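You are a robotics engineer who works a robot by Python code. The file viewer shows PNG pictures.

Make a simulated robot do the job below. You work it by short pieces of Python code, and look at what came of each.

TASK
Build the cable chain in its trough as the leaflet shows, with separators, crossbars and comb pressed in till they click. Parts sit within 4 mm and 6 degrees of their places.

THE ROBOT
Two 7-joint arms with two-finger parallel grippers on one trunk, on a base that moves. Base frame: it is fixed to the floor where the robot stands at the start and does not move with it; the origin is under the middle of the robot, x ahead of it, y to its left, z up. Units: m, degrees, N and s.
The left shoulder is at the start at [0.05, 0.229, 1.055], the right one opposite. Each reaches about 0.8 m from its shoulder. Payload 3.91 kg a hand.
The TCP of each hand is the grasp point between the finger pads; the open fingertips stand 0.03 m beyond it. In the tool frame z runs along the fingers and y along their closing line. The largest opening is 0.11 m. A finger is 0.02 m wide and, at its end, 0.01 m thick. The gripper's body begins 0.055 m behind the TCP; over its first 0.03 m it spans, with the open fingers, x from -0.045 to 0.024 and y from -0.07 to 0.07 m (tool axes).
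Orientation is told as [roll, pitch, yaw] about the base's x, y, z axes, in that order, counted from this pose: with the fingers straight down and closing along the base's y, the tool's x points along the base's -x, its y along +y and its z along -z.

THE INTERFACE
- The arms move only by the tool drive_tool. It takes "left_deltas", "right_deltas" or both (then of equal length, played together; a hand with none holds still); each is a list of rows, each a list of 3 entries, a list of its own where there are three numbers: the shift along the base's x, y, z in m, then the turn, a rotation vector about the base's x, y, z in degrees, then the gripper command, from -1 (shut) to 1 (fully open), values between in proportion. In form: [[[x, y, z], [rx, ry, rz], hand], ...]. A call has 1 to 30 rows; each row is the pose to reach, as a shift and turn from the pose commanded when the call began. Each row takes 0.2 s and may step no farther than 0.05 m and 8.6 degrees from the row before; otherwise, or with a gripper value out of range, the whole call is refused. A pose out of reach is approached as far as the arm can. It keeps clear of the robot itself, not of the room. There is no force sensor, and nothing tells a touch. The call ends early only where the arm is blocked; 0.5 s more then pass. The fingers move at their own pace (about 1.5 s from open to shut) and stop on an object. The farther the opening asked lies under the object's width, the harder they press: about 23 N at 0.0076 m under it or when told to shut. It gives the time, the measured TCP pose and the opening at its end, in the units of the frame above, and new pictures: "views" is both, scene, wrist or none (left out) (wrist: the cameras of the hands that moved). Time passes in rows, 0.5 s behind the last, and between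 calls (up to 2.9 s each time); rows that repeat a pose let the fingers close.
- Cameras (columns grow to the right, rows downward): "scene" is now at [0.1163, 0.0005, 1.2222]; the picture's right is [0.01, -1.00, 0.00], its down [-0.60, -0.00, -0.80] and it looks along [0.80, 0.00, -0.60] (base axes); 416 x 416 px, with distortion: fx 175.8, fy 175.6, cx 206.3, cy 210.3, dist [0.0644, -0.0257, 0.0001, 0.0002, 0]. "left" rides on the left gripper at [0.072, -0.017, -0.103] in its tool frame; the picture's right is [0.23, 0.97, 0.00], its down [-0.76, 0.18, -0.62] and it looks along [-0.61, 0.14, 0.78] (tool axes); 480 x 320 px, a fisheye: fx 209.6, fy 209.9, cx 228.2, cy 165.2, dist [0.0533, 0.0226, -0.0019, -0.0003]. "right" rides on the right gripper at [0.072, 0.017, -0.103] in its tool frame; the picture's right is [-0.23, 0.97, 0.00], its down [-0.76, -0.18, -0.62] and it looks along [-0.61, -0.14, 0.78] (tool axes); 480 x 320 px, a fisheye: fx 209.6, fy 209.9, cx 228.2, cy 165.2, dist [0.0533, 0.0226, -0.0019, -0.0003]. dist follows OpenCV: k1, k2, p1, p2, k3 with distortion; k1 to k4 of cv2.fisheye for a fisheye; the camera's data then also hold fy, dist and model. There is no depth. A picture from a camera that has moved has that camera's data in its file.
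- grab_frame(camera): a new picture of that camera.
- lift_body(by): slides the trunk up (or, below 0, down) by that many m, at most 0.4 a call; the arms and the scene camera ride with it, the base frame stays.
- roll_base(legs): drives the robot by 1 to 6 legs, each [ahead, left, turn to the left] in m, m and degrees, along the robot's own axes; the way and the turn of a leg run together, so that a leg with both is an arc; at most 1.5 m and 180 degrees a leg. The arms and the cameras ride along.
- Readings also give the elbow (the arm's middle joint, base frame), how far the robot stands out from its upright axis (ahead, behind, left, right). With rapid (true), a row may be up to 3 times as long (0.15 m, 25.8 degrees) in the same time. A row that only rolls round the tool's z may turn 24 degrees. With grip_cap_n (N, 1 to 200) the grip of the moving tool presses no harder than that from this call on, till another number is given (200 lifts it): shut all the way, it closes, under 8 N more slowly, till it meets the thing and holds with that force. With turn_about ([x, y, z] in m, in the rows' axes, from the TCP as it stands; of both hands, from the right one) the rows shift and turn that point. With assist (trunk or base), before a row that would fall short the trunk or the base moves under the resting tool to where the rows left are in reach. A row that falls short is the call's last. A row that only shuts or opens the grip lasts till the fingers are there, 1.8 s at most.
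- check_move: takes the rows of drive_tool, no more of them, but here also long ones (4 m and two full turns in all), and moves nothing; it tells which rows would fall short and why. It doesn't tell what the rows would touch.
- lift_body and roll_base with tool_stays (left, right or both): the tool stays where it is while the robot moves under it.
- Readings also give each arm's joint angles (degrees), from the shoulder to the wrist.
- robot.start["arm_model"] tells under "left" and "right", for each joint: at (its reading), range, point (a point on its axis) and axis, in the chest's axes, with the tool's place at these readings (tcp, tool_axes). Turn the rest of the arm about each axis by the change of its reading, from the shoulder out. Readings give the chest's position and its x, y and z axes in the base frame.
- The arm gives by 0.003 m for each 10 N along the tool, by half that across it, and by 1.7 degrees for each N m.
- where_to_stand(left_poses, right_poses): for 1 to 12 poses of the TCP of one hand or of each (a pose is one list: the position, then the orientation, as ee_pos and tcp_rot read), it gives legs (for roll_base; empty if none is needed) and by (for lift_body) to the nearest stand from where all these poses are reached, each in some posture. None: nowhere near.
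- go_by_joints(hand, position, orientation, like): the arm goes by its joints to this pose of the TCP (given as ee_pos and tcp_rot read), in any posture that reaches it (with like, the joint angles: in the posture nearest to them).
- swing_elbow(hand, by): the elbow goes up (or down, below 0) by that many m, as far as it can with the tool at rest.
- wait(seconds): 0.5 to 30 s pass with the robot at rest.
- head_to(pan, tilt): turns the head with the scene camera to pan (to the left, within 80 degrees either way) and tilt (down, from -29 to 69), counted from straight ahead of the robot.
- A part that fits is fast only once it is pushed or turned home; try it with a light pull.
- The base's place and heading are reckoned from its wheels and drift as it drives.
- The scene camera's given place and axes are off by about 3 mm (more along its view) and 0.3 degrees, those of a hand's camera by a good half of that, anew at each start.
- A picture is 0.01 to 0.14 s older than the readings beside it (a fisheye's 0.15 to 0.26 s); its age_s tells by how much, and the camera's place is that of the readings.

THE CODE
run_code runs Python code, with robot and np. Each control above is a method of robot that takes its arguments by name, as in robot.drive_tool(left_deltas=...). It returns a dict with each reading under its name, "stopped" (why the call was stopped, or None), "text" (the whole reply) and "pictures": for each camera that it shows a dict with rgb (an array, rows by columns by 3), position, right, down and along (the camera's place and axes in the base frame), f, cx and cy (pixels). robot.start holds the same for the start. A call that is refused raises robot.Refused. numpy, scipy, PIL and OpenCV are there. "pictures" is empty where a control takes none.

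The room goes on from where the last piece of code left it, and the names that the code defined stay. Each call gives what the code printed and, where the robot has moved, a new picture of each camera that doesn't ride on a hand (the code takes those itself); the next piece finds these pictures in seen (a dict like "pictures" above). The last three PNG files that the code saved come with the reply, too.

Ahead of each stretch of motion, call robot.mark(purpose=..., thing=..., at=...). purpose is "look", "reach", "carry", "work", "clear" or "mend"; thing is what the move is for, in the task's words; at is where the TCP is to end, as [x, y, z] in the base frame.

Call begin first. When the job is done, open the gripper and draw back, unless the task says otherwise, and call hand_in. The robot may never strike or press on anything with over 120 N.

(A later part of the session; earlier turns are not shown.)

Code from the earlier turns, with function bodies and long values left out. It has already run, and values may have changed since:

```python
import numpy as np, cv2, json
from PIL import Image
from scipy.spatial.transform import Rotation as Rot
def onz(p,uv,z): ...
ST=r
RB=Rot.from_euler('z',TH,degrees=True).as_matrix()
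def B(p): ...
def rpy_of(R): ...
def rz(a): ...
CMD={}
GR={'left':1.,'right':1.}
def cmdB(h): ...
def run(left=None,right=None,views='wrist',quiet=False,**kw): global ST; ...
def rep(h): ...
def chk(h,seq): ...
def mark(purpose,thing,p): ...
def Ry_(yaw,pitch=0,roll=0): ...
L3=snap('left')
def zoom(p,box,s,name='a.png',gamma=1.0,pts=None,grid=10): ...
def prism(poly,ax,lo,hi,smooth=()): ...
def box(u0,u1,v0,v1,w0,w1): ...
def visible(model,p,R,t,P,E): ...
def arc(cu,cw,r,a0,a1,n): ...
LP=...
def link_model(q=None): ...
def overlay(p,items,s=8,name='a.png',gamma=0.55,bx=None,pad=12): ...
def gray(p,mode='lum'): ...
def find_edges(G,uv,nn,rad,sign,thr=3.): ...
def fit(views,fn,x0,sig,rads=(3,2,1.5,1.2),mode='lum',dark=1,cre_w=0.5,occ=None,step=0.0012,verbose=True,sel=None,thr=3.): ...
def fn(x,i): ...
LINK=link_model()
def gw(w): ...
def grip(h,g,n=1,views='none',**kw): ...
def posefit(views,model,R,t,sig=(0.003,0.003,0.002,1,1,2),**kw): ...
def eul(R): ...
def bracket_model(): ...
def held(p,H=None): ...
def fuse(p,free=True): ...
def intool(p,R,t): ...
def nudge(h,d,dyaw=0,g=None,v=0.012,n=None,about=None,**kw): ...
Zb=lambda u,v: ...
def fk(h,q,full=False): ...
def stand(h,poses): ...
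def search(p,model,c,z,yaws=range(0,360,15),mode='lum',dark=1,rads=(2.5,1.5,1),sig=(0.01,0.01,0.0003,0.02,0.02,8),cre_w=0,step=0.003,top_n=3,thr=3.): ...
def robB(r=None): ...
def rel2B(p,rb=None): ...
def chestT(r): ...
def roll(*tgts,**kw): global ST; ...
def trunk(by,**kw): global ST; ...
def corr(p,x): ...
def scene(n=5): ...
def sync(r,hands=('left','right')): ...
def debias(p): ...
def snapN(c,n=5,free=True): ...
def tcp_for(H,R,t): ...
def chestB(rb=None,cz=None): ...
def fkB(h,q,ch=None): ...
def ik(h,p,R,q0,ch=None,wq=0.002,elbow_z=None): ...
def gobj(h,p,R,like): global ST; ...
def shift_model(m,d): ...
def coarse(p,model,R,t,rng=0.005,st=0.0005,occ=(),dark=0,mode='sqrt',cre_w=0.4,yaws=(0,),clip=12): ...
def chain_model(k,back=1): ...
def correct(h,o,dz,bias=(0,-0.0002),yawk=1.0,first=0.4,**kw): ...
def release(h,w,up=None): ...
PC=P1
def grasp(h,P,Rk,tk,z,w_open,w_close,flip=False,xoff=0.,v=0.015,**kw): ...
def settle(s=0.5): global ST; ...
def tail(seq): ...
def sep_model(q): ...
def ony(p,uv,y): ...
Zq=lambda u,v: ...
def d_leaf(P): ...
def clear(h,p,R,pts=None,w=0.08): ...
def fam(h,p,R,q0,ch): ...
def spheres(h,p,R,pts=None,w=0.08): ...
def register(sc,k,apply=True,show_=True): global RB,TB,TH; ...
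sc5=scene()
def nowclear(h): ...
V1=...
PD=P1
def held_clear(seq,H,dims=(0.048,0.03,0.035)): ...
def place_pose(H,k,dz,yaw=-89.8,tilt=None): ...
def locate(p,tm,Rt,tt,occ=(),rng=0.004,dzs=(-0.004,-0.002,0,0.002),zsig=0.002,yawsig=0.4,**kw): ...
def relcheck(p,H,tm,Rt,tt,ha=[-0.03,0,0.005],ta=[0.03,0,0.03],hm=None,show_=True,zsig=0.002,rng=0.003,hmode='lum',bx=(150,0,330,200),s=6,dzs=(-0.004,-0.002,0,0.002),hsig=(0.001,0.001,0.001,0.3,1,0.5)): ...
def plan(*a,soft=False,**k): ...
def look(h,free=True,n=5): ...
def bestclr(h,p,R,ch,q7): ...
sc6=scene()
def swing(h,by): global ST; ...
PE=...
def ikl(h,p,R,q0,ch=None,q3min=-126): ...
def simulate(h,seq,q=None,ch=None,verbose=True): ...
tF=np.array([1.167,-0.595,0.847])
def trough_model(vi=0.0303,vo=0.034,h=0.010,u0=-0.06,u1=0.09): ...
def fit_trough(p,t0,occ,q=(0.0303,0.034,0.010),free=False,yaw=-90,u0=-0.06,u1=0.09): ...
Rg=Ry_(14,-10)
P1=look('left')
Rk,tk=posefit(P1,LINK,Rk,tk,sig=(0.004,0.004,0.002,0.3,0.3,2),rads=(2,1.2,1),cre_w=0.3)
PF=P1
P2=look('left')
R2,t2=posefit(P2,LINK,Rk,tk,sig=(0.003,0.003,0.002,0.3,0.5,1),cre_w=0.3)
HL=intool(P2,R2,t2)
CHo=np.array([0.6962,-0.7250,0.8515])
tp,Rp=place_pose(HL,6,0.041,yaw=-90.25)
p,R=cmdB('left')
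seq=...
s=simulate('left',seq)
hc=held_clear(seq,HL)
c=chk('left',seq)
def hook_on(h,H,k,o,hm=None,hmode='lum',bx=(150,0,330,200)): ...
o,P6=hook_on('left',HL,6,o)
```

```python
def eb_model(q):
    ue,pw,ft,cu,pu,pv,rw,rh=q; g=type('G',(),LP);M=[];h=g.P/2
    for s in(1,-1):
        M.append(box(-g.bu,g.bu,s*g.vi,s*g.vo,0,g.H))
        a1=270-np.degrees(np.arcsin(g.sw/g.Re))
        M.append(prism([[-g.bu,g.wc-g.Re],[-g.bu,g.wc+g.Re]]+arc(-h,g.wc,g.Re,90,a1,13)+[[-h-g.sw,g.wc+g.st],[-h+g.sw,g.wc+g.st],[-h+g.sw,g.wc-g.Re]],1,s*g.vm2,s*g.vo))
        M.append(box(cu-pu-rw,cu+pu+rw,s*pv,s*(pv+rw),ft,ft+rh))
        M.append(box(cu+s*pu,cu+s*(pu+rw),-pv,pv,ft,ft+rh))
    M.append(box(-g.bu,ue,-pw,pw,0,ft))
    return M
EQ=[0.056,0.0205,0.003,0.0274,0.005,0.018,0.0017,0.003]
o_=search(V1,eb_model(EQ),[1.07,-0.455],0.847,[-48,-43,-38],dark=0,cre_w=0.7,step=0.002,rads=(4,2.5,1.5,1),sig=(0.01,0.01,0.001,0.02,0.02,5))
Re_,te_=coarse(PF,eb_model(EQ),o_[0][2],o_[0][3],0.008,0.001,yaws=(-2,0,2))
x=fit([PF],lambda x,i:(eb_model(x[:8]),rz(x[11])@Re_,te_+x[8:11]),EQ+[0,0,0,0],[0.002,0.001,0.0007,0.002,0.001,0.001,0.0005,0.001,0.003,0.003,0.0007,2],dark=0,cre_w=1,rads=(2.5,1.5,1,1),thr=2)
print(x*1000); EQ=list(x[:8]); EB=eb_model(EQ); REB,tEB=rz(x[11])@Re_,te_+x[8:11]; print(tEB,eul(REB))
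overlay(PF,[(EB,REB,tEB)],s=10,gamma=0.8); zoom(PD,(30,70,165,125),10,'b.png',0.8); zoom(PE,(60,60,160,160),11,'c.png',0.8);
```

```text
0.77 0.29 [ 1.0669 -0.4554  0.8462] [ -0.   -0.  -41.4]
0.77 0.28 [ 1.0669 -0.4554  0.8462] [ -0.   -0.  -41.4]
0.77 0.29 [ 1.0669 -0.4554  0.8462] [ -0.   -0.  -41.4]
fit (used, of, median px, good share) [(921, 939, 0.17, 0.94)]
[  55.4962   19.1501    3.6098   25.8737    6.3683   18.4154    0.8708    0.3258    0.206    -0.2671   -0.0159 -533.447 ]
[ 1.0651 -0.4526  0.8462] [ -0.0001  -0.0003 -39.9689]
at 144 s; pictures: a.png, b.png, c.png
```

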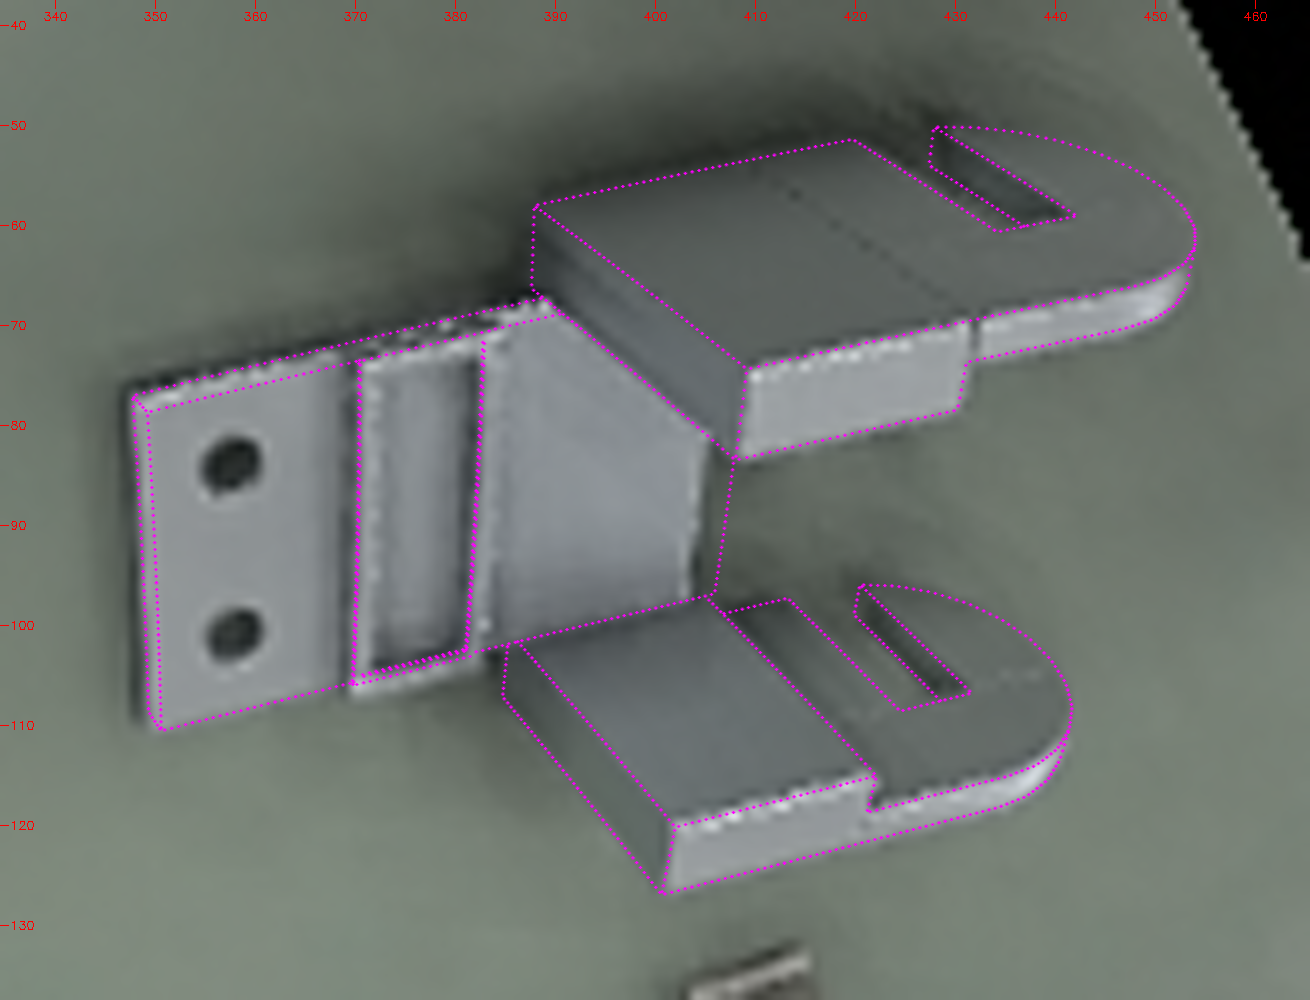

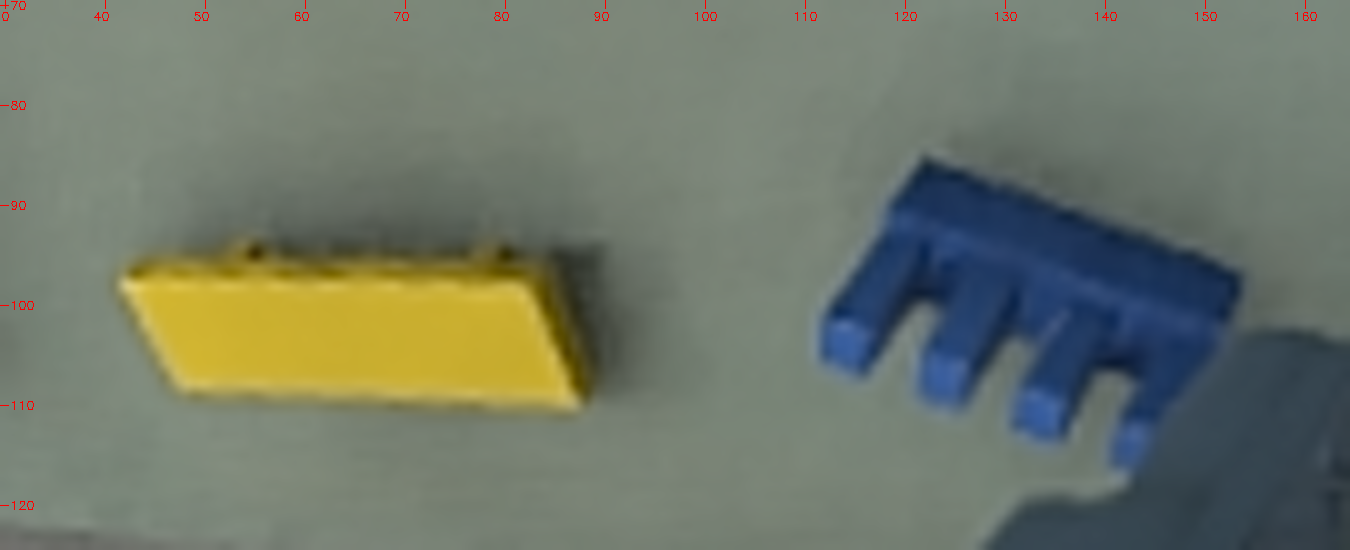

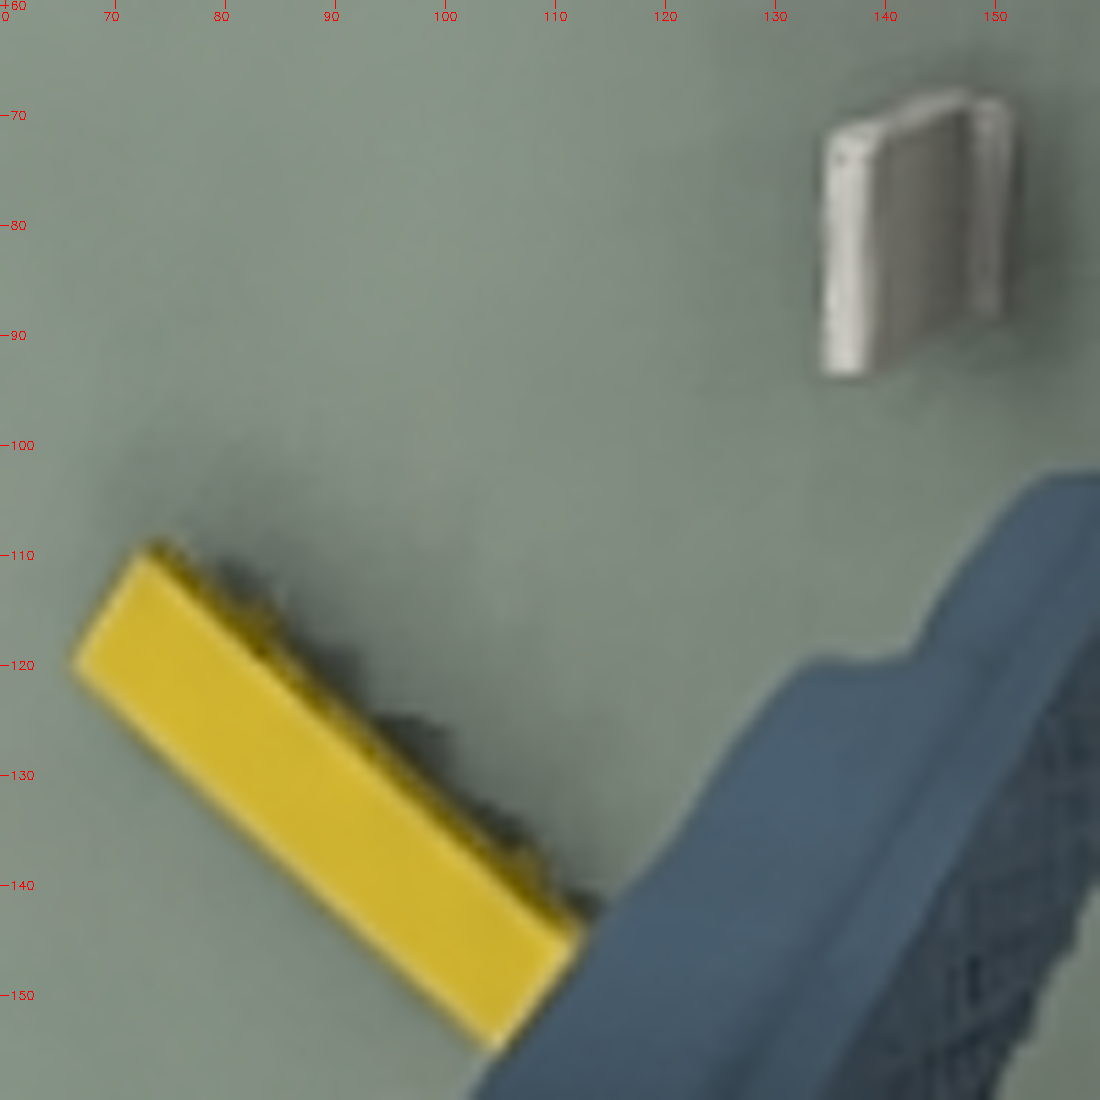

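```python
def clr2(h,p,R,ch,q7,q3=-126):
    q2,e=ikl(h,np.array(p,float),R,np.array([100,50,q3,65,-60,55,q7],float),ch,q3min=q3)
    if e>0.5: return None
    q2b,e=ikl(h,np.array(p,float),R,np.r_[q2[:2],q3-20,q2[3:]] if False else np.r_[q2[:2],q3,q2[3:]],ch,q3min=q3)
    a,Ra,pts,_=fkB(h,q2b,ch);c=clear(h,a,Ra,pts); return round(float(c[0]),3),c[1],[int(v) for v in q2b],round(float(c[2]),3)
for rb in([0.385,-0.634,-45.7],[0.388,-0.57,-46],[0.388,-0.52,-46],[0.40,-0.53,-35]):
    ch=chestB(rb,1.235); print(rb,'sh',(ch[0]@[0.05,0.229,0]+ch[1])[:2].round(3))
    for t in(-25,-18,-10,0): print('  tilt',t,'EB',clr2('left',[1.065+0.007*0,-0.4526,0.897],Ry_(140,t),ch,-10))
```

```text
[0.385, -0.634, -45.7] sh [ 0.584 -0.51 ]
  tilt -25 EB (0.01, 'fore', [86, 66, -125, 51, -70, 83, -14], 0.044)
  tilt -18 EB (0.012, 'fore', [90, 72, -125, 59, -73, 77, -11], 0.052)
  tilt -10 EB (0.007, 'fore', [93, 78, -125, 67, -77, 70, -8], 0.062)
  tilt 0 EB (-0.004, 'fore', [96, 85, -125, 75, -81, 61, -6], 0.076)
[0.388, -0.57, -46] sh [ 0.587 -0.447]
  tilt -25 EB (0.015, 'fore', [86, 60, -125, 51, -68, 84, -8], 0.044)
  tilt -18 EB (0.016, 'fore', [90, 66, -125, 60, -71, 77, -4], 0.052)
  tilt -10 EB (0.013, 'fore', [93, 72, -125, 68, -76, 70, -1], 0.062)
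  tilt 0 EB (0.003, 'fore', [95, 79, -125, 77, -81, 60, 2], 0.076)
[0.388, -0.52, -46] sh [ 0.587 -0.397]
  tilt -25 EB (0.013, 'fore', [86, 53, -125, 47, -65, 85, -5], 0.044)
  tilt -18 EB (0.018, 'fore', [89, 59, -125, 57, -69, 77, -1], 0.052)
  tilt -10 EB (0.017, 'fore', [92, 65, -125, 67, -73, 69, 2], 0.062)
  tilt 0 EB (0.008, 'fore', [95, 72, -125, 76, -80, 60, 7], 0.076)
[0.4, -0.53, -35] sh [ 0.572 -0.371]
  tilt -25 EB (-0.002, 'fore', [83, 35, -125, 35, -63, 88, -9], 0.044)
  tilt -18 EB (0.01, 'fore', [87, 41, -125, 48, -65, 79, -4], 0.052)
  tilt -10 EB (0.013, 'fore', [90, 48, -125, 59, -69, 70, 0], 0.062)
  tilt 0 EB (0.008, 'fore', [93, 55, -125, 70, -75, 59, 5], 0.076)
at 144 s; pictures: none, as the robot has not moved
```

```python
mark('clear','link 6',[0.70,-1.02,0.95])
p,R=release('left',0.076)
Rg=Ry_(140,-18); hv=np.array([tEB[0]+0.004,tEB[1]-0.003,0.945])
seq=plan('left',[(p+[0,0,0.05],R,gw(0.078)),([0.80,-0.90,1.12],Ry_(-35,-6),gw(0.085)),([0.97,-0.70,1.205],Ry_(45,-3),gw(0.088)),([1.075,-0.52,1.15],Ry_(118,-12),gw(0.09)),([1.078,-0.465,1.03],Rg,gw(0.09)),(hv,Rg,gw(0.09))],v=0.045,w=14,rnd=0.03)
s=simulate('left',seq); print([float(round(o[3][0],3)) for o in s],[int(o[0][2]) for o in s],[int(o[0][1]) for o in s]); c=chk('left',seq)
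```

```text
sim: rows 25 max ik err 0.0 | leaflet clr 0.035 fore row 24 | wall 0.042 cam | end q [  99.   75. -126.   63.  -78.   85.  -10.] elbow [ 0.862 -0.373  1.237]
[0.103, 0.111, 0.121, 0.133, 0.147, 0.143, 0.12, 0.094, 0.068, 0.054, 0.047, 0.045, 0.05, 0.053, 0.046, 0.041, 0.042, 0.052, 0.067, 0.076, 0.087, 0.084, 0.066, 0.043, 0.035] [-114, -112, -112, -111, -111, -111, -111, -112, -114, -115, -117, -119, -121, -122, -125, -125, -125, -125, -125, -125, -125, -125, -125, -125, -125] [3, 5, 10, 14, 19, 23, 27, 32, 38, 43, 48, 52, 56, 59, 62, 65, 68, 70, 71, 73, 75, 75, 75, 75, 75]
left hand would fall short: row 18 (row 18: joint 7 at its end (1 is at the shoulder); short by 0.024 m and 212.0 degrees; another posture of the arm reaches the last pose; with assist the robot looks for a place from which the rows are in reach)
at 144 s; pictures: scene
```

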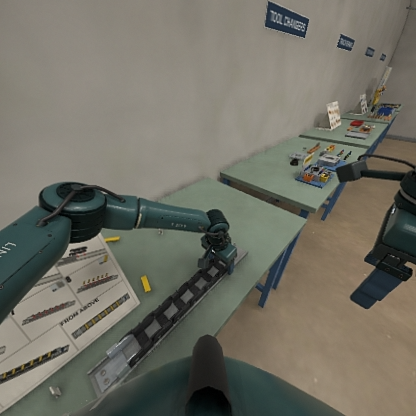

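```python
def torows(h,seq):
    p0,Ra=CMD[h]; rows=[];prev=np.zeros(3)
    for p,R,g in seq:
        v=Rot.from_matrix(RB@R@Ra.T).as_rotvec(degrees=True); a=np.linalg.norm(v)
        if a>1e-6:
            alt=v-360*v/a
            if np.linalg.norm(alt-prev)<np.linalg.norm(v-prev): v=alt
        prev=v; rows.append([(B(p)-p0).tolist(),v.tolist(),float(np.clip(g,-1,1))])
    return rows
c=chk('left',seq)
if 'every row' in c['text']:
    mark('reach','end bracket',[hv[0],hv[1],0.897])
    run(left=seq,views='none',rapid=True); nowclear('left')
    P1=look('left')
    EQ=[0.0555,0.0192,0.0033,0.0262,0.0052,0.0178,0.0016,0.003]
    def eb_model(q):
        ue,pw,ft,cu,pu,pv,rw,rh=q; g=type('G',(),LP);M=[];h=g.P/2
        for s in(1,-1):
            M.append(box(-g.bu,g.bu,s*g.vi,s*g.vo,0,g.H))
            a1=270-np.degrees(np.arcsin(g.sw/g.Re))
            M.append(prism([[-g.bu,g.wc-g.Re],[-g.bu,g.wc+g.Re]]+arc(-h,g.wc,g.Re,90,a1,13)+[[-h-g.sw,g.wc+g.st],[-h+g.sw,g.wc+g.st],[-h+g.sw,g.wc-g.Re]],1,s*g.vm2,s*g.vo))
            M.append(box(cu-pu-rw,cu+pu+rw,s*pv,s*(pv+rw),ft,ft+rh))
            M.append(box(cu+s*pu,cu+s*(pu+rw),-pv,pv,ft,ft+rh))
        M.append(box(-0.009,ue,-pw,pw,0,ft))
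        return M
    EB=eb_model(EQ)
    Rk,tk=coarse(P1,EB,REB,tEB,0.006,0.001)
    Rk,tk=posefit(P1,EB,Rk,tk,sig=(0.004,0.004,0.002,0.3,0.3,2),rads=(2,1.2,1),cre_w=0.7,dark=0);print(tk,eul(Rk))
    overlay(P1,[(EB,Rk,tk)],s=8,gamma=0.8); zoom(P1,(0,0,480,320),2.5,'b.png',0.8,grid=20); PG=P1
```

```text
every row is in reach
left t 149.8 pos [ 1.0699 -0.4565  0.9461] rpy [  0.1 -18.2 140.1] err mm [ 0.8 -0.9  1.1] rot err [0.1 0.2 0.1] w 0.0898 q [97.6, 75.7, -123.6, 63.2, -78.8, 85.7, -9.1] elb [ 0.864 -0.373  1.233]
clear now 0.032 fore wall 0.049 cam
fit (used, of, median px, good share) [(800, 891, 0.22, 0.83)]
[ 1.0661 -0.4529  0.847 ] [ -0.0037  -0.2685 -40.669 ]
at 150 s; pictures: scene, a.png, b.png
```

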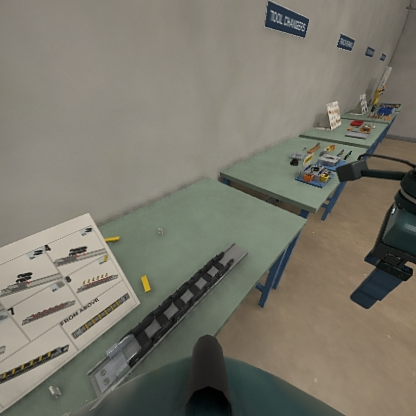

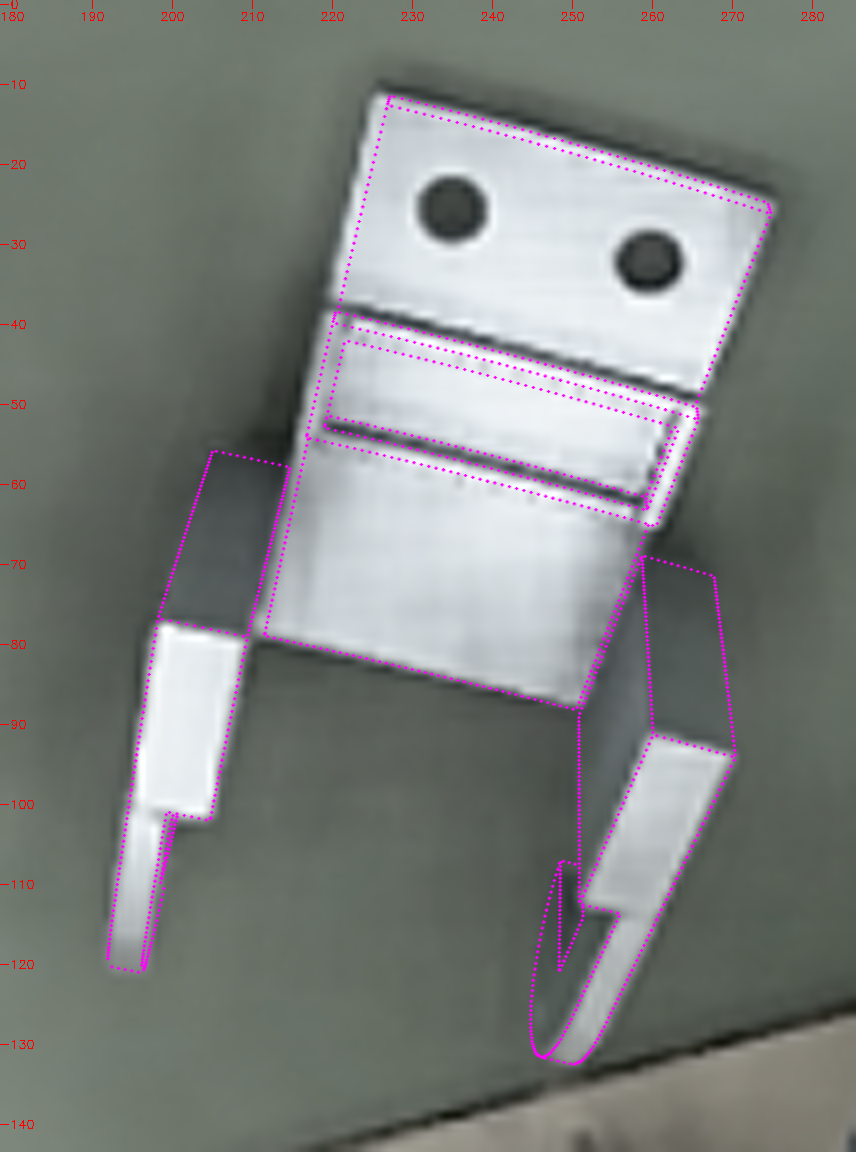

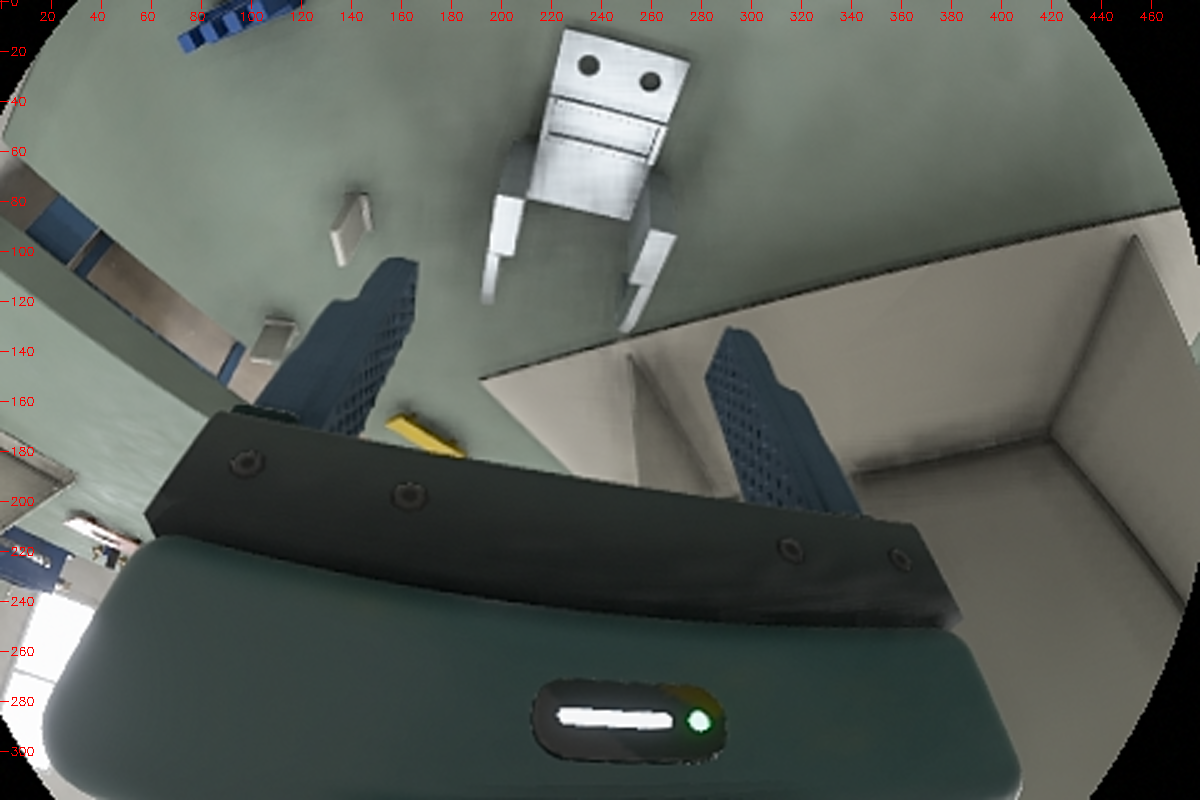

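```python
EQ=[0.0555,0.020,0.0033,0.0265,0.005,0.0182,0.0016,0.003]
x=fit([PG],lambda x,i:(eb_model(x[:8]),rz(x[11])@Rk,tk+x[8:11]),EQ+[0,0,0,0],[0.001,0.001,0.0003,0.001,0.0005,0.0005,0.0002,0.0005,0.002,0.002,0.001,1],dark=0,cre_w=1,rads=(1.5,1,1),thr=2)
print(x*1000); EQ=list(x[:8]); EB=eb_model(EQ); Rk,tk=rz(x[11])@Rk,tk+x[8:11]
swing('left',0.03); nowclear('left')
grasp('left',P1,Rk,tk,0.8965,0.075,0.045,xoff=-0.005,v=0.022); nowclear('left')
P2=look('left')
R2,t2=posefit(P2,EB,Rk,tk,sig=(0.003,0.003,0.002,0.3,0.5,1),cre_w=0.7,dark=0,rads=(2,1.2,1));HL=intool(P2,R2,t2);print(t2,eul(R2),HL[1],eul(HL[0]))
overlay(P2,[(EB,R2,t2)],s=6,gamma=0.8);
```

```text
fit (used, of, median px, good share) [(822, 893, 0.14, 0.85)]
[ 55.5588  19.9276   3.2314  26.0786   5.3203  18.3548   1.5611   3.0961   0.0355   0.1698  -0.2103 451.1549]
None
left t 151.5 pos [ 1.0701 -0.457   0.9463] rpy [  0.2 -18.2 140. ] err mm [ 0.8 -1.   1.2] rot err [-0.   0.3  0.1] w 0.0898 q [111.0, 71.6, -145.9, 63.0, -69.3, 79.9, -10.8] elb [ 0.869 -0.382  1.26 ]
clear now 0.047 fore wall 0.048 cam
left t 153.3 pos [ 1.0711 -0.4552  0.8973] rpy [  0.2 -18.1 140. ] err mm [1.9 0.2 1. ] rot err [-0.1  0.2  0.3] w 0.0575 q [94.0, 70.0, -133.9, 57.8, -69.0, 75.5, -12.5] elb [ 0.876 -0.396  1.229]
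clear now 0.017 fore wall 0.048 cam
fit (used, of, median px, good share) [(786, 865, 0.19, 0.84)]
[ 1.0665 -0.4522  0.8475] [  0.2613  -0.4172 -40.1016] [ 0.0105 -0.0004  0.0481] [-179.5572   18.4937    0.0774]
at 154 s; pictures: scene, a.png
```

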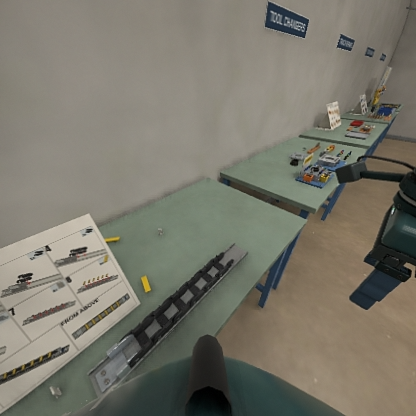

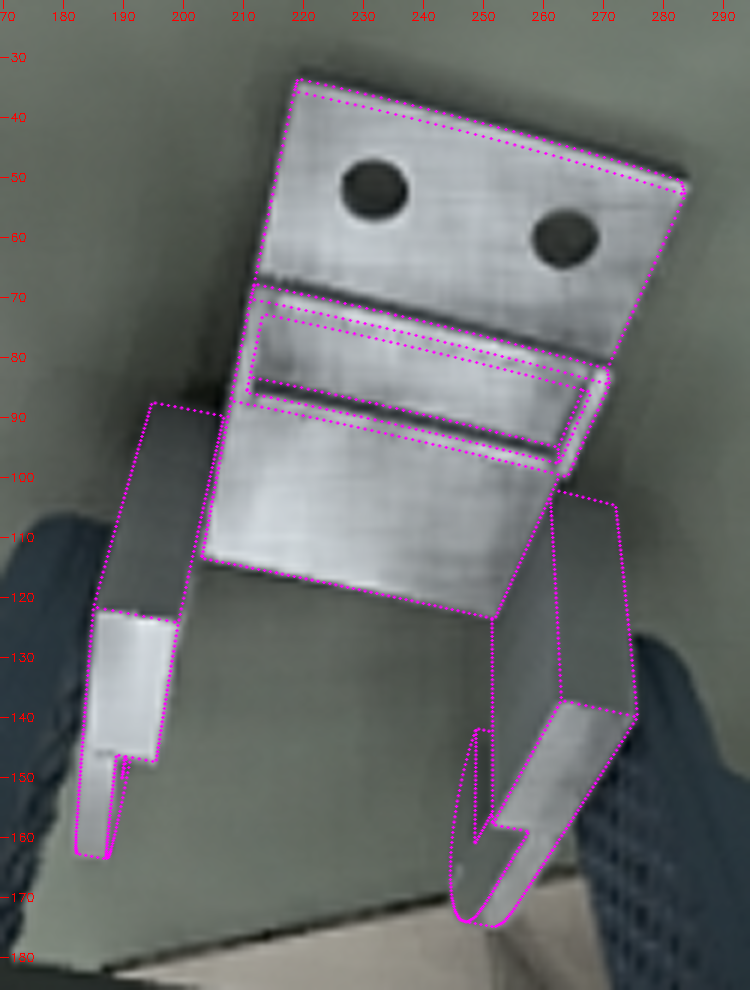

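```python
def sep_model(q):
    L,T,H,FL,FW,FH=q
    return [prism([[-FW/2,0],[FW/2,0],[FW/2,FH],[-FW/2,FH]],0,-FL/2,FL/2),prism([[-T/2,FH],[T/2,FH],[T/2,H],[-T/2,H]],0,-L/2,L/2)]
SQ=[0.019,0.004,0.026,0.019,0.010,0.003]
def cb_model(q):
    L,W,T,RH,RV,RT=q   # u across the bar (along the chain), v along the bar; origin under the ribs
    return [box(-W/2,W/2,-L/2,L/2,RH,RH+T)]+[box(-W/2+0.001,W/2-0.001,s*RV,s*(RV+RT),0,RH) for s in(1,-1)]
CQ=[0.058,0.017,0.004,0.004,0.016,0.003]
def find(p,model,c,yaws,z=0.847,rng=0.008,mode='lum',dark=0,cre_w=1,sig=(0.003,0.003,0.0003,0.02,0.02,5),cm='sqrt'):
    R,t=coarse(p,model,np.eye(3),np.array([c[0],c[1],z]),rng,0.001,yaws=yaws,cre_w=cre_w,mode=cm if mode=='lum' else mode,dark=dark)
    R,t=posefit(p,model,R,t,sig=sig,rads=(1.5,1.2,1),dark=dark,cre_w=cre_w,mode=mode,step=0.0008,verbose=False,thr=2)
    print('found',t,eul(R).round(1)[2],fit.q); return R,t
SEP=sep_model(SQ);CB=cb_model(CQ)
S={}
S['a']=(PE,*find(PE,SEP,[1.052,-0.752],range(-90,90,10)))
S['b']=(PC,*find(PC,SEP,[1.010,-0.977],range(-90,90,10),z=0.8495))
S['c']=(PG,*find(PG,SEP,[1.10,-0.366],range(-90,90,10)))
S['d']=(PG,*find(PG,SEP,[1.072,-0.278],range(-90,90,10)))
S['e']=(L3,*find(L3,SEP,[0.752,-0.548],range(-90,90,10)))
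ims=[cv2.resize(overlay(p,[(SEP,R,t)],s=10,name=None,gamma=0.9,pad=6),(400,400)) for p,R,t in S.values()]
Image.fromarray(np.vstack([np.hstack(ims[:3]),np.hstack(ims[3:]+[ims[0]*0])])).save('a.png')
Cb={}
Cb['a']=(PF,*find(PF,CB,[1.17,-0.703],range(-90,90,6),mode='yel',dark=1,cre_w=0))
Cb['b']=(PE,*find(PE,CB,[1.113,-0.807],range(-90,90,6),mode='yel',dark=1,cre_w=0))
Cb['c']=(PD,*find(PD,CB,[1.19,-0.482],range(-90,90,6),mode='yel',dark=1,cre_w=0))
Cb['d']=(V1,*find(V1,CB,[0.955,-0.283],range(-90,90,6),mode='yel',dark=1,cre_w=0))
Cb['e']=(sc5,*find(sc5,CB,[0.863,-0.285],range(-90,90,6),mode='yel',dark=1,cre_w=0,rng=0.012))
Cb['f']=(sc6,*find(sc6,CB,[0.834,-0.805],range(-90,90,6),mode='yel',dark=1,cre_w=0))
ims=[cv2.resize(overlay(p,[(CB,R,t)],s=10,name=None,gamma=0.9,pad=6),(400,400)) for p,R,t in Cb.values()]
Image.fromarray(np.vstack([np.hstack(ims[:3]),np.hstack(ims[3:])])).save('b.png')
```

```text
found [ 1.0446 -0.7603  0.847 ] 30.5 [(136, 209, 0.35, 0.49)]
found [ 1.004  -0.976   0.8494] 24.4 [(234, 261, 0.18, 0.79)]
found [ 1.1001 -0.3661  0.847 ] -39.1 [(224, 259, 0.27, 0.69)]
found [ 1.0682 -0.2717  0.847 ] 45.7 [(220, 254, 0.32, 0.7)]
found [ 0.7515 -0.5489  0.847 ] 10.2 [(225, 255, 0.3, 0.76)]
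found [ 1.172  -0.7016  0.847 ] -12.4 [(137, 205, 0.32, 0.51)]
found [ 1.114  -0.8148  0.847 ] -31.0 [(88, 185, 0.37, 0.36)]
found [ 1.195  -0.4851  0.8469] 2.9 [(161, 201, 0.28, 0.6)]
found [ 0.9549 -0.282   0.847 ] -82.4 [(198, 205, 0.32, 0.96)]
found [ 0.8686 -0.2824  0.847 ] -15.7 [(77, 100, 0.35, 0.67)]
found [ 0.8331 -0.8092  0.847 ] 74.2 [(198, 198, 0.15, 1.0)]
at 154 s; pictures: a.png, b.png
```

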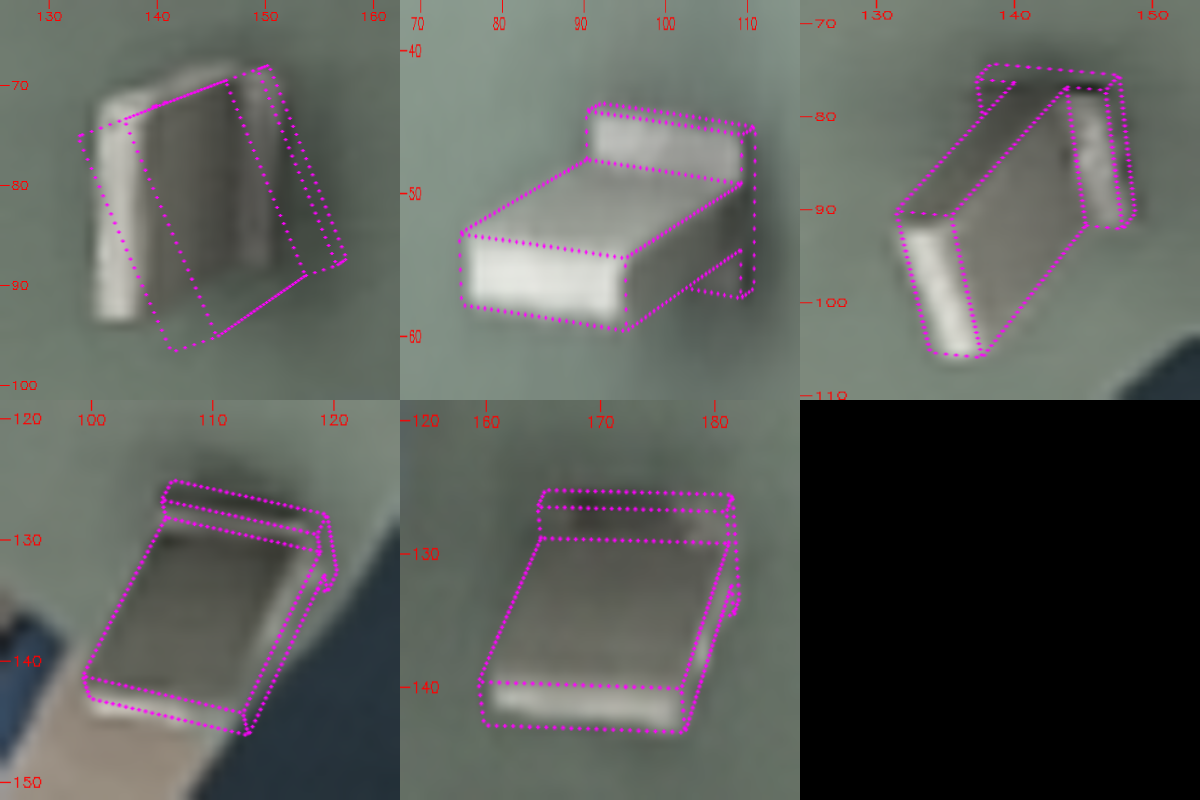

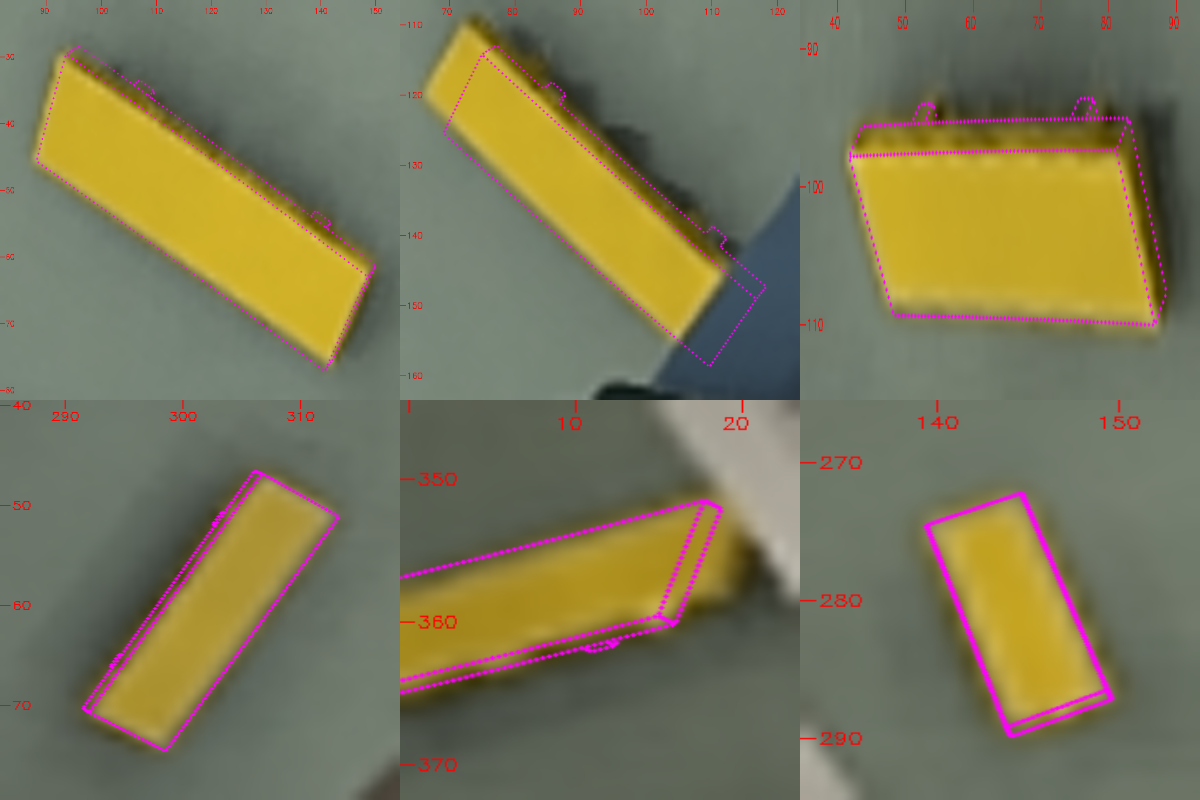

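```python
def sh(ch,h='left'): return (ch[0]@[0.05,0.229 if h=='left' else -0.229,0]+ch[1])[:2].round(3)
f2=lambda c:None if c is None else (c[0],c[1],c[2][1],c[2][3],c[2][6],c[3])
for rb in([0.388,-0.76,-46],[0.388,-0.82,-46],[0.388,-0.88,-46]):
    ch=chestB(rb,1.235); print(rb,'sh',sh(ch))
    print('  EBplace',f2(clr2('left',[0.697,-1.09,0.90],Ry_(90,-18),ch,20,-110)),' pos5',f2(clr2('left',[0.697,-0.965,0.90],Ry_(90),ch,20,-110)),' pos4',f2(clr2('left',[0.697,-0.905,0.90],Ry_(90),ch,30,-110)))
    for t in(0,-10,-18): print('  sep a',t,f2(clr2('left',[1.046,-0.757,0.892],Ry_(192,t),ch,50)),'sep b',f2(clr2('left',[1.004,-0.976,0.892],Ry_(204,t),ch,80)))
    for t in(0,10,18): print('  cb a',t,f2(clr2('left',[1.17,-0.70,0.88],Ry_(-12,-t),ch,-160)),'cb b',f2(clr2('left',[1.11,-0.815,0.88],Ry_(-33,-t),ch,-160)),f2(clr2('left',[1.11,-0.815,0.88],Ry_(147,t),ch,0)))
```

```text
[0.388, -0.76, -46] sh [ 0.587 -0.637]
  EBplace (0.138, 'elbow', -2, 61, 19, 0.399)  pos5 (0.028, 'elbow', 28, 111, 43, 0.3)  pos4 (0.013, 'elbow', 38, 123, 45, 0.286)
  sep a 0 (0.004, 'fore', 64, 78, 68, 0.094) sep b (0.037, 'fore', 29, 55, 90, 0.145)
  sep a -10 (0.013, 'fore', 61, 68, 55, 0.075) sep b (0.026, 'fore', 29, 47, 77, 0.127)
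  sep a -18 (0.015, 'fore', 57, 58, 46, 0.062) sep b (0.016, 'fore', 28, 38, 68, 0.115)
  cb a 0 None cb b (0.009, 'fore', 45, 46, -171, 0.07) (0.01, 'fore', 45, 46, 7, 0.027)
  cb a 10 (0.012, 'fore', 57, 45, -163, 0.032) cb b (0.009, 'fore', 52, 60, -162, 0.081) (0.009, 'fore', 52, 60, 17, 0.045)
  cb a 18 (0.008, 'fore', 63, 56, -151, 0.042) cb b (0.0, 'fore', 57, 69, -153, 0.09) (0.0, 'fore', 57, 69, 26, 0.061)
[0.388, -0.82, -46] sh [ 0.587 -0.697]
  EBplace (0.122, 'elbow', 8, 80, 28, 0.355)  pos5 (0.013, 'elbow', 38, 123, 45, 0.286)  pos4 (0.004, 'elbow', 49, 133, 46, 0.283)
  sep a 0 (-0.001, 'fore', 74, 81, 63, 0.094) sep b (0.041, 'fore', 41, 69, 93, 0.145)
  sep a -10 (0.009, 'fore', 70, 71, 51, 0.075) sep b (0.034, 'fore', 40, 62, 80, 0.127)
  sep a -18 (0.013, 'fore', 66, 62, 42, 0.062) sep b (0.025, 'fore', 40, 55, 70, 0.115)
  cb a 0 None cb b (0.003, 'fore', 57, 54, -171, 0.07) (0.014, 'fore', 55, 54, 6, 0.027)
  cb a 10 (0.011, 'fore', 64, 46, -169, 0.032) cb b (0.008, 'fore', 61, 66, -165, 0.081) (0.008, 'fore', 61, 66, 14, 0.045)
  cb a 18 (0.005, 'fore', 69, 57, -159, 0.042) cb b (-0.002, 'fore', 66, 73, -157, 0.09) (-0.002, 'fore', 66, 73, 22, 0.061)
[0.388, -0.88, -46] sh [ 0.587 -0.757]
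  EBplace (0.117, 'elbow', 18, 96, 34, 0.324)  pos5 (0.004, 'elbow', 49, 133, 46, 0.283)  pos4 (0.008, 'elbow', 61, 142, 43, 0.292)
  sep a 0 (-0.008, 'fore', 82, 82, 56, 0.094) sep b (0.044, 'fore', 51, 79, 94, 0.145)
  sep a -10 (0.004, 'fore', 77, 72, 45, 0.075) sep b (0.038, 'fore', 51, 72, 80, 0.127)
  sep a -18 (0.009, 'fore', 73, 62, 37, 0.062) sep b (0.033, 'fore', 50, 65, 70, 0.115)
  cb a 0 None cb b None (0.013, 'fore', 63, 58, 2, 0.027)
  cb a 10 None cb b (0.004, 'fore', 70, 69, -170, 0.081) (0.004, 'fore', 70, 69, 9, 0.045)
  cb a 18 (0.002, 'fore', 75, 55, -169, 0.042) cb b (-0.008, 'fore', 74, 76, -165, 0.09) (-0.008, 'fore', 74, 76, 15, 0.061)
at 154 s; pictures: none, as the robot has not moved
```

```python
def held_clear(seq,H,dims=(0.048,0.03,0.035)):
    cs=np.array([[a*dims[0],b*dims[1],c*dims[2]] for a in(-1,0,1) for b in(-1,0,1) for c in(0,1)]); best=9
    for (p0,Ra,_),(p1,R1,_) in zip(seq[:-1],seq[1:]):
        for s in(0,0.33,0.67):
            P=(cs@H[0].T+H[1])@Ra.T+p0+s*(p1-p0); best=min(best,d_leaf(P).min())
    return round(best,3)
p,R=cmdB('left')
seq=plan('left',[(p+[0.008,-0.005,0.07],R,None),([1.075,-0.52,1.13],Ry_(132,-8),None),([1.02,-0.62,1.215],Ry_(120,0),None),([0.88,-0.79,1.20],Ry_(105,0),None),([0.73,-0.93,1.02],Ry_(91,-12),None)],v=0.045,rnd=0.03)
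s=simulate('left',seq); hc=held_clear(seq,HL,(0.056,0.03,0.035)); print('held clr',hc,[float(round(o[3][0],3)) for o in s]); c=chk('left',seq)
if 'every row' in c['text'] and hc>0.022 and min(o[3][0] for o in s[2:])>0.025:
    mark('carry','end bracket',[0.697,-1.09,0.90])
    run(left=seq,views='none'); nowclear('left')
    r=roll([0.388,-0.76,-46]); print(r['text'].splitlines()[-1]); settle(); sync(ST); rep('left')
    sc7=scene(); Rr,tr=register(sc7,5,show_=False)
```

```text
sim: rows 22 max ik err 0.0 | leaflet clr 0.022 fore row 0 | wall 0.042 cam | end q [ 101.   12. -111.   83.  -71.   84.   23.] elbow [ 0.827 -0.697  1.287]
held clr 0.018 [0.022, 0.043, 0.063, 0.08, 0.082, 0.096, 0.087, 0.077, 0.077, 0.076, 0.066, 0.061, 0.06, 0.055, 0.056, 0.064, 0.082, 0.103, 0.125, 0.142, 0.135, 0.133]
every row is in reach
at 154 s; pictures: scene
```

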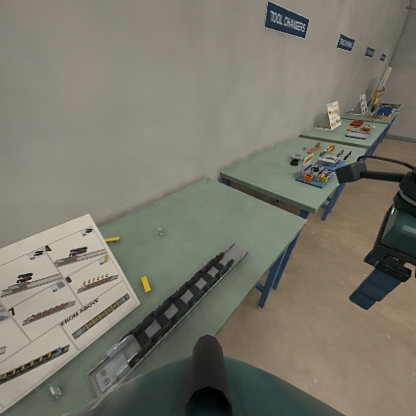

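```python
hcs=[held_clear(seq[i:i+2],HL,(0.056,0.03,0.035)) for i in range(len(seq)-1)];print([float(a) for a in hcs])
if min(hcs[1:])>0.025:
    mark('carry','end bracket',[0.697,-1.09,0.90])
    run(left=seq,views='none'); nowclear('left')
    r=roll([0.388,-0.76,-46]); print(r['text'].splitlines()[-1]); settle(); sync(ST); rep('left')
    sc7=scene(); Rr,tr=register(sc7,5,show_=False)
```

```text
[0.018, 0.056, 0.094, 0.095, 0.078, 0.064, 0.055, 0.044, 0.037, 0.028, 0.027, 0.024, 0.021, 0.026, 0.041, 0.05, 0.059, 0.074, 0.091, 0.11, 0.13]
at 154 s; pictures: none, as the robot has not moved
```

```python
seq=plan('left',[(p+[0.008,-0.005,0.07],R,None),([1.075,-0.52,1.14],Ry_(132,-7),None),([1.02,-0.62,1.228],Ry_(120,2),None),([0.88,-0.80,1.218],Ry_(105,2),None),([0.73,-0.93,1.02],Ry_(91,-12),None)],v=0.045,rnd=0.03)
s=simulate('left',seq); c=chk('left',seq)
hcs=[held_clear(seq[i:i+2],HL,(0.056,0.03,0.035)) for i in range(len(seq)-1)];print(min(hcs[1:]))
if min(hcs[1:])>0.025 and 'every row' in c['text']:
    mark('carry','end bracket',[0.697,-1.09,0.90])
    run(left=seq,views='none'); nowclear('left')
    r=roll([0.388,-0.76,-46]); print(r['text'].splitlines()[-1]); settle(); sync(ST); rep('left')
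    sc7=scene(); Rr,tr=register(sc7,5,show_=False)
```

```text
sim: rows 22 max ik err 0.0 | leaflet clr 0.023 fore row 0 | wall 0.041 cam | end q [ 101.   11. -111.   83.  -71.   84.   23.] elbow [ 0.827 -0.697  1.288]
every row is in reach
0.036
left t 158.6 pos [ 0.7297 -0.9293  1.0215] rpy [ -0.2 -12.   90.9] err mm [-0.3  0.7  1.5] rot err [ 0.  -0.2 -0.1] w 0.0575 q [99.5, 12.4, -108.4, 83.5, -73.6, 85.9, 24.2] elb [ 0.831 -0.695  1.283]
clear now 0.125 elbow wall 0.345 elbow
resync right [ 0.0032 -0.0035  0.0007]
stopped None t 160.3 robot [  0.3894  -0.7547 -46.6   ] chest z 1.2349 out [0.559, 0.295, 0.344, 0.57]
head pan, tilt: [0.3, 37.0]
left t 160.8 pos [ 0.7293 -1.0571  1.0193] rpy [ -0.1 -11.9  90.4] err mm [0. 0. 0.] rot err [0. 0. 0.] w 0.0575 q [99.6, 12.5, -108.4, 83.7, -73.6, 85.9, 24.2] elb [ 0.834 -0.821  1.279]
fit (used, of, median px, good share) [(2013, 2787, 0.23, 0.7)]
chain at [ 0.6959 -0.7254  0.8505] [ -0.0131   0.0196 -90.1704]
at 161 s; pictures: scene
```

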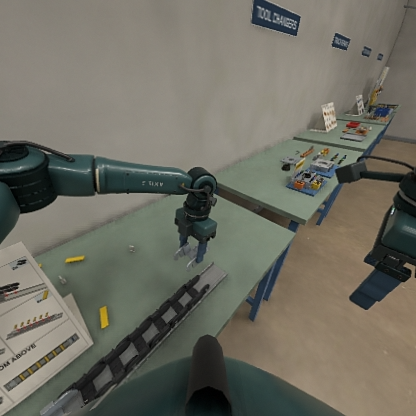

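```python
CHo=np.array([0.6945,-0.7275,0.8515])
tp,Rp=place_pose(HL,7,0.042,yaw=-90.3); print(tp,rpy_of(Rp))
seq=plan('left',[(tp+[0.003,0,0.02],Rp,None),(tp,Rp,None)],v=0.04,rnd=0.02)
simulate('left',seq); c=chk('left',seq)
if 'every row' in c['text']:
    run(left=seq,views='none')
    P3=look('left')
    o=relcheck(P3,HL,chain_model(6),rz(-90.3),CHo+[0,-0.30,0],dzs=(-0.002,0,0.002),rng=0.004,hm=EB,bx=(150,20,320,205))
    x,it=fit_trough(P3,[o[3][0],-1.087,0.851],[(chain_model(6),o[2],o[3]),(EB,o[0],o[1])],q=(0.0303,0.0338,0.0098),u0=-0.115,u1=0.06);print('trough',it[2],eul(it[1]),fit.q)
```

```text
[ 0.694  -1.0928  0.9424] [ -0.     -18.4937  89.6335]
sim: rows 4 max ik err 0.0 | leaflet clr 0.133 elbow row 0 | wall 0.349 elbow | end q [  89.   -3. -112.   63.  -74.   87.   19.] elbow [ 0.777 -0.882  1.222]
every row is in reach
left t 162.0 pos [ 0.6947 -1.0917  0.944 ] rpy [  0.  -18.4  89.4] err mm [0.6 1.1 1.6] rot err [-0.1  0.  -0.2] w 0.0575 q [89.2, -2.2, -111.8, 64.5, -74.4, 87.3, 19.8] elb [ 0.779 -0.884  1.22 ]
held [ 0.695  -1.0876  0.8946] [  0.46   0.06 -90.65] [(796, 868, 0.26, 0.81)] in tool [10.5 -0.4 48.2] 
target [ 0.6972 -1.0235  0.8508] [  0.     0.01 -90.16] [(1019, 1247, 0.31, 0.68)] 
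 held-target at joint mm [-1.82 -4.06 18.86] bottoms dz 43.8
trough [ 0.6967 -1.087   0.851 ] [  0.      0.    -90.486] [(208, 217, 0.15, 0.9)]
at 163 s; pictures: scene, a.png
```

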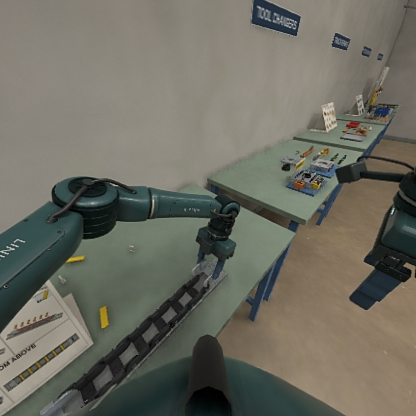

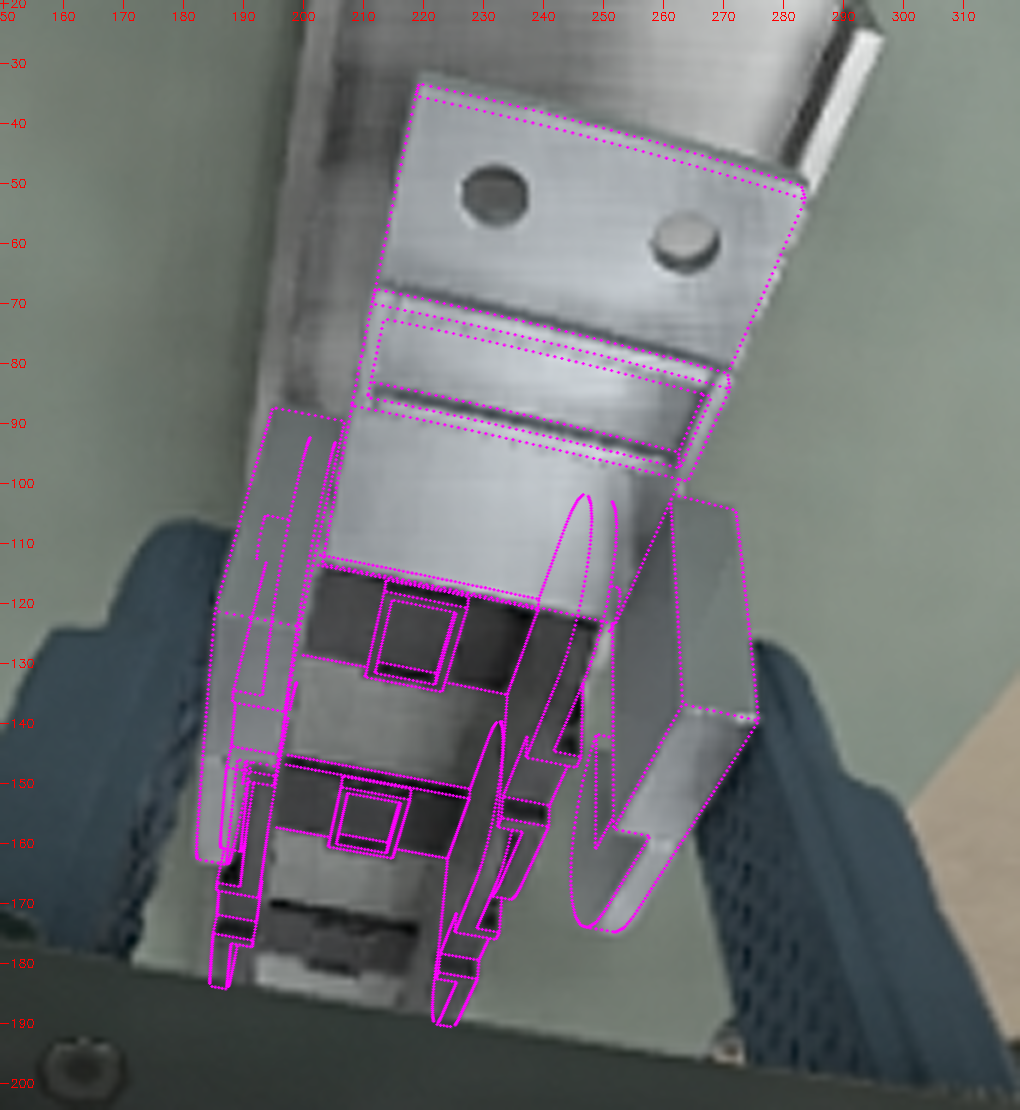

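```python
zoom(P3,(255,0,315,60),14,'a.png',0.8,grid=5)
for z in(0.850,0.8515,0.853):
    Rb,tb=locate(P3,chain_model(6),o[2],o[3]+[0,-(z-o[3][2]),z-o[3][2]],[(EB,o[0],o[1])],0.0015,(0,),0.00005);print(z,tb,fit.q)
zoom(P3,(170,100,290,200),10,'b.png',0.7,grid=10);
print(onz(P3,[[296.3,25.5]],0.8613))
```

```text
0.85 [ 0.697  -1.0226  0.85  ] [(1022, 1251, 0.31, 0.66)]
0.8515 [ 0.6974 -1.0245  0.8515] [(1006, 1229, 0.32, 0.67)]
0.853 [ 0.6979 -1.0263  0.853 ] [(906, 1168, 0.3, 0.63)]
[[ 0.663  -1.1516  0.8613]]
at 163 s; pictures: a.png, b.png
```

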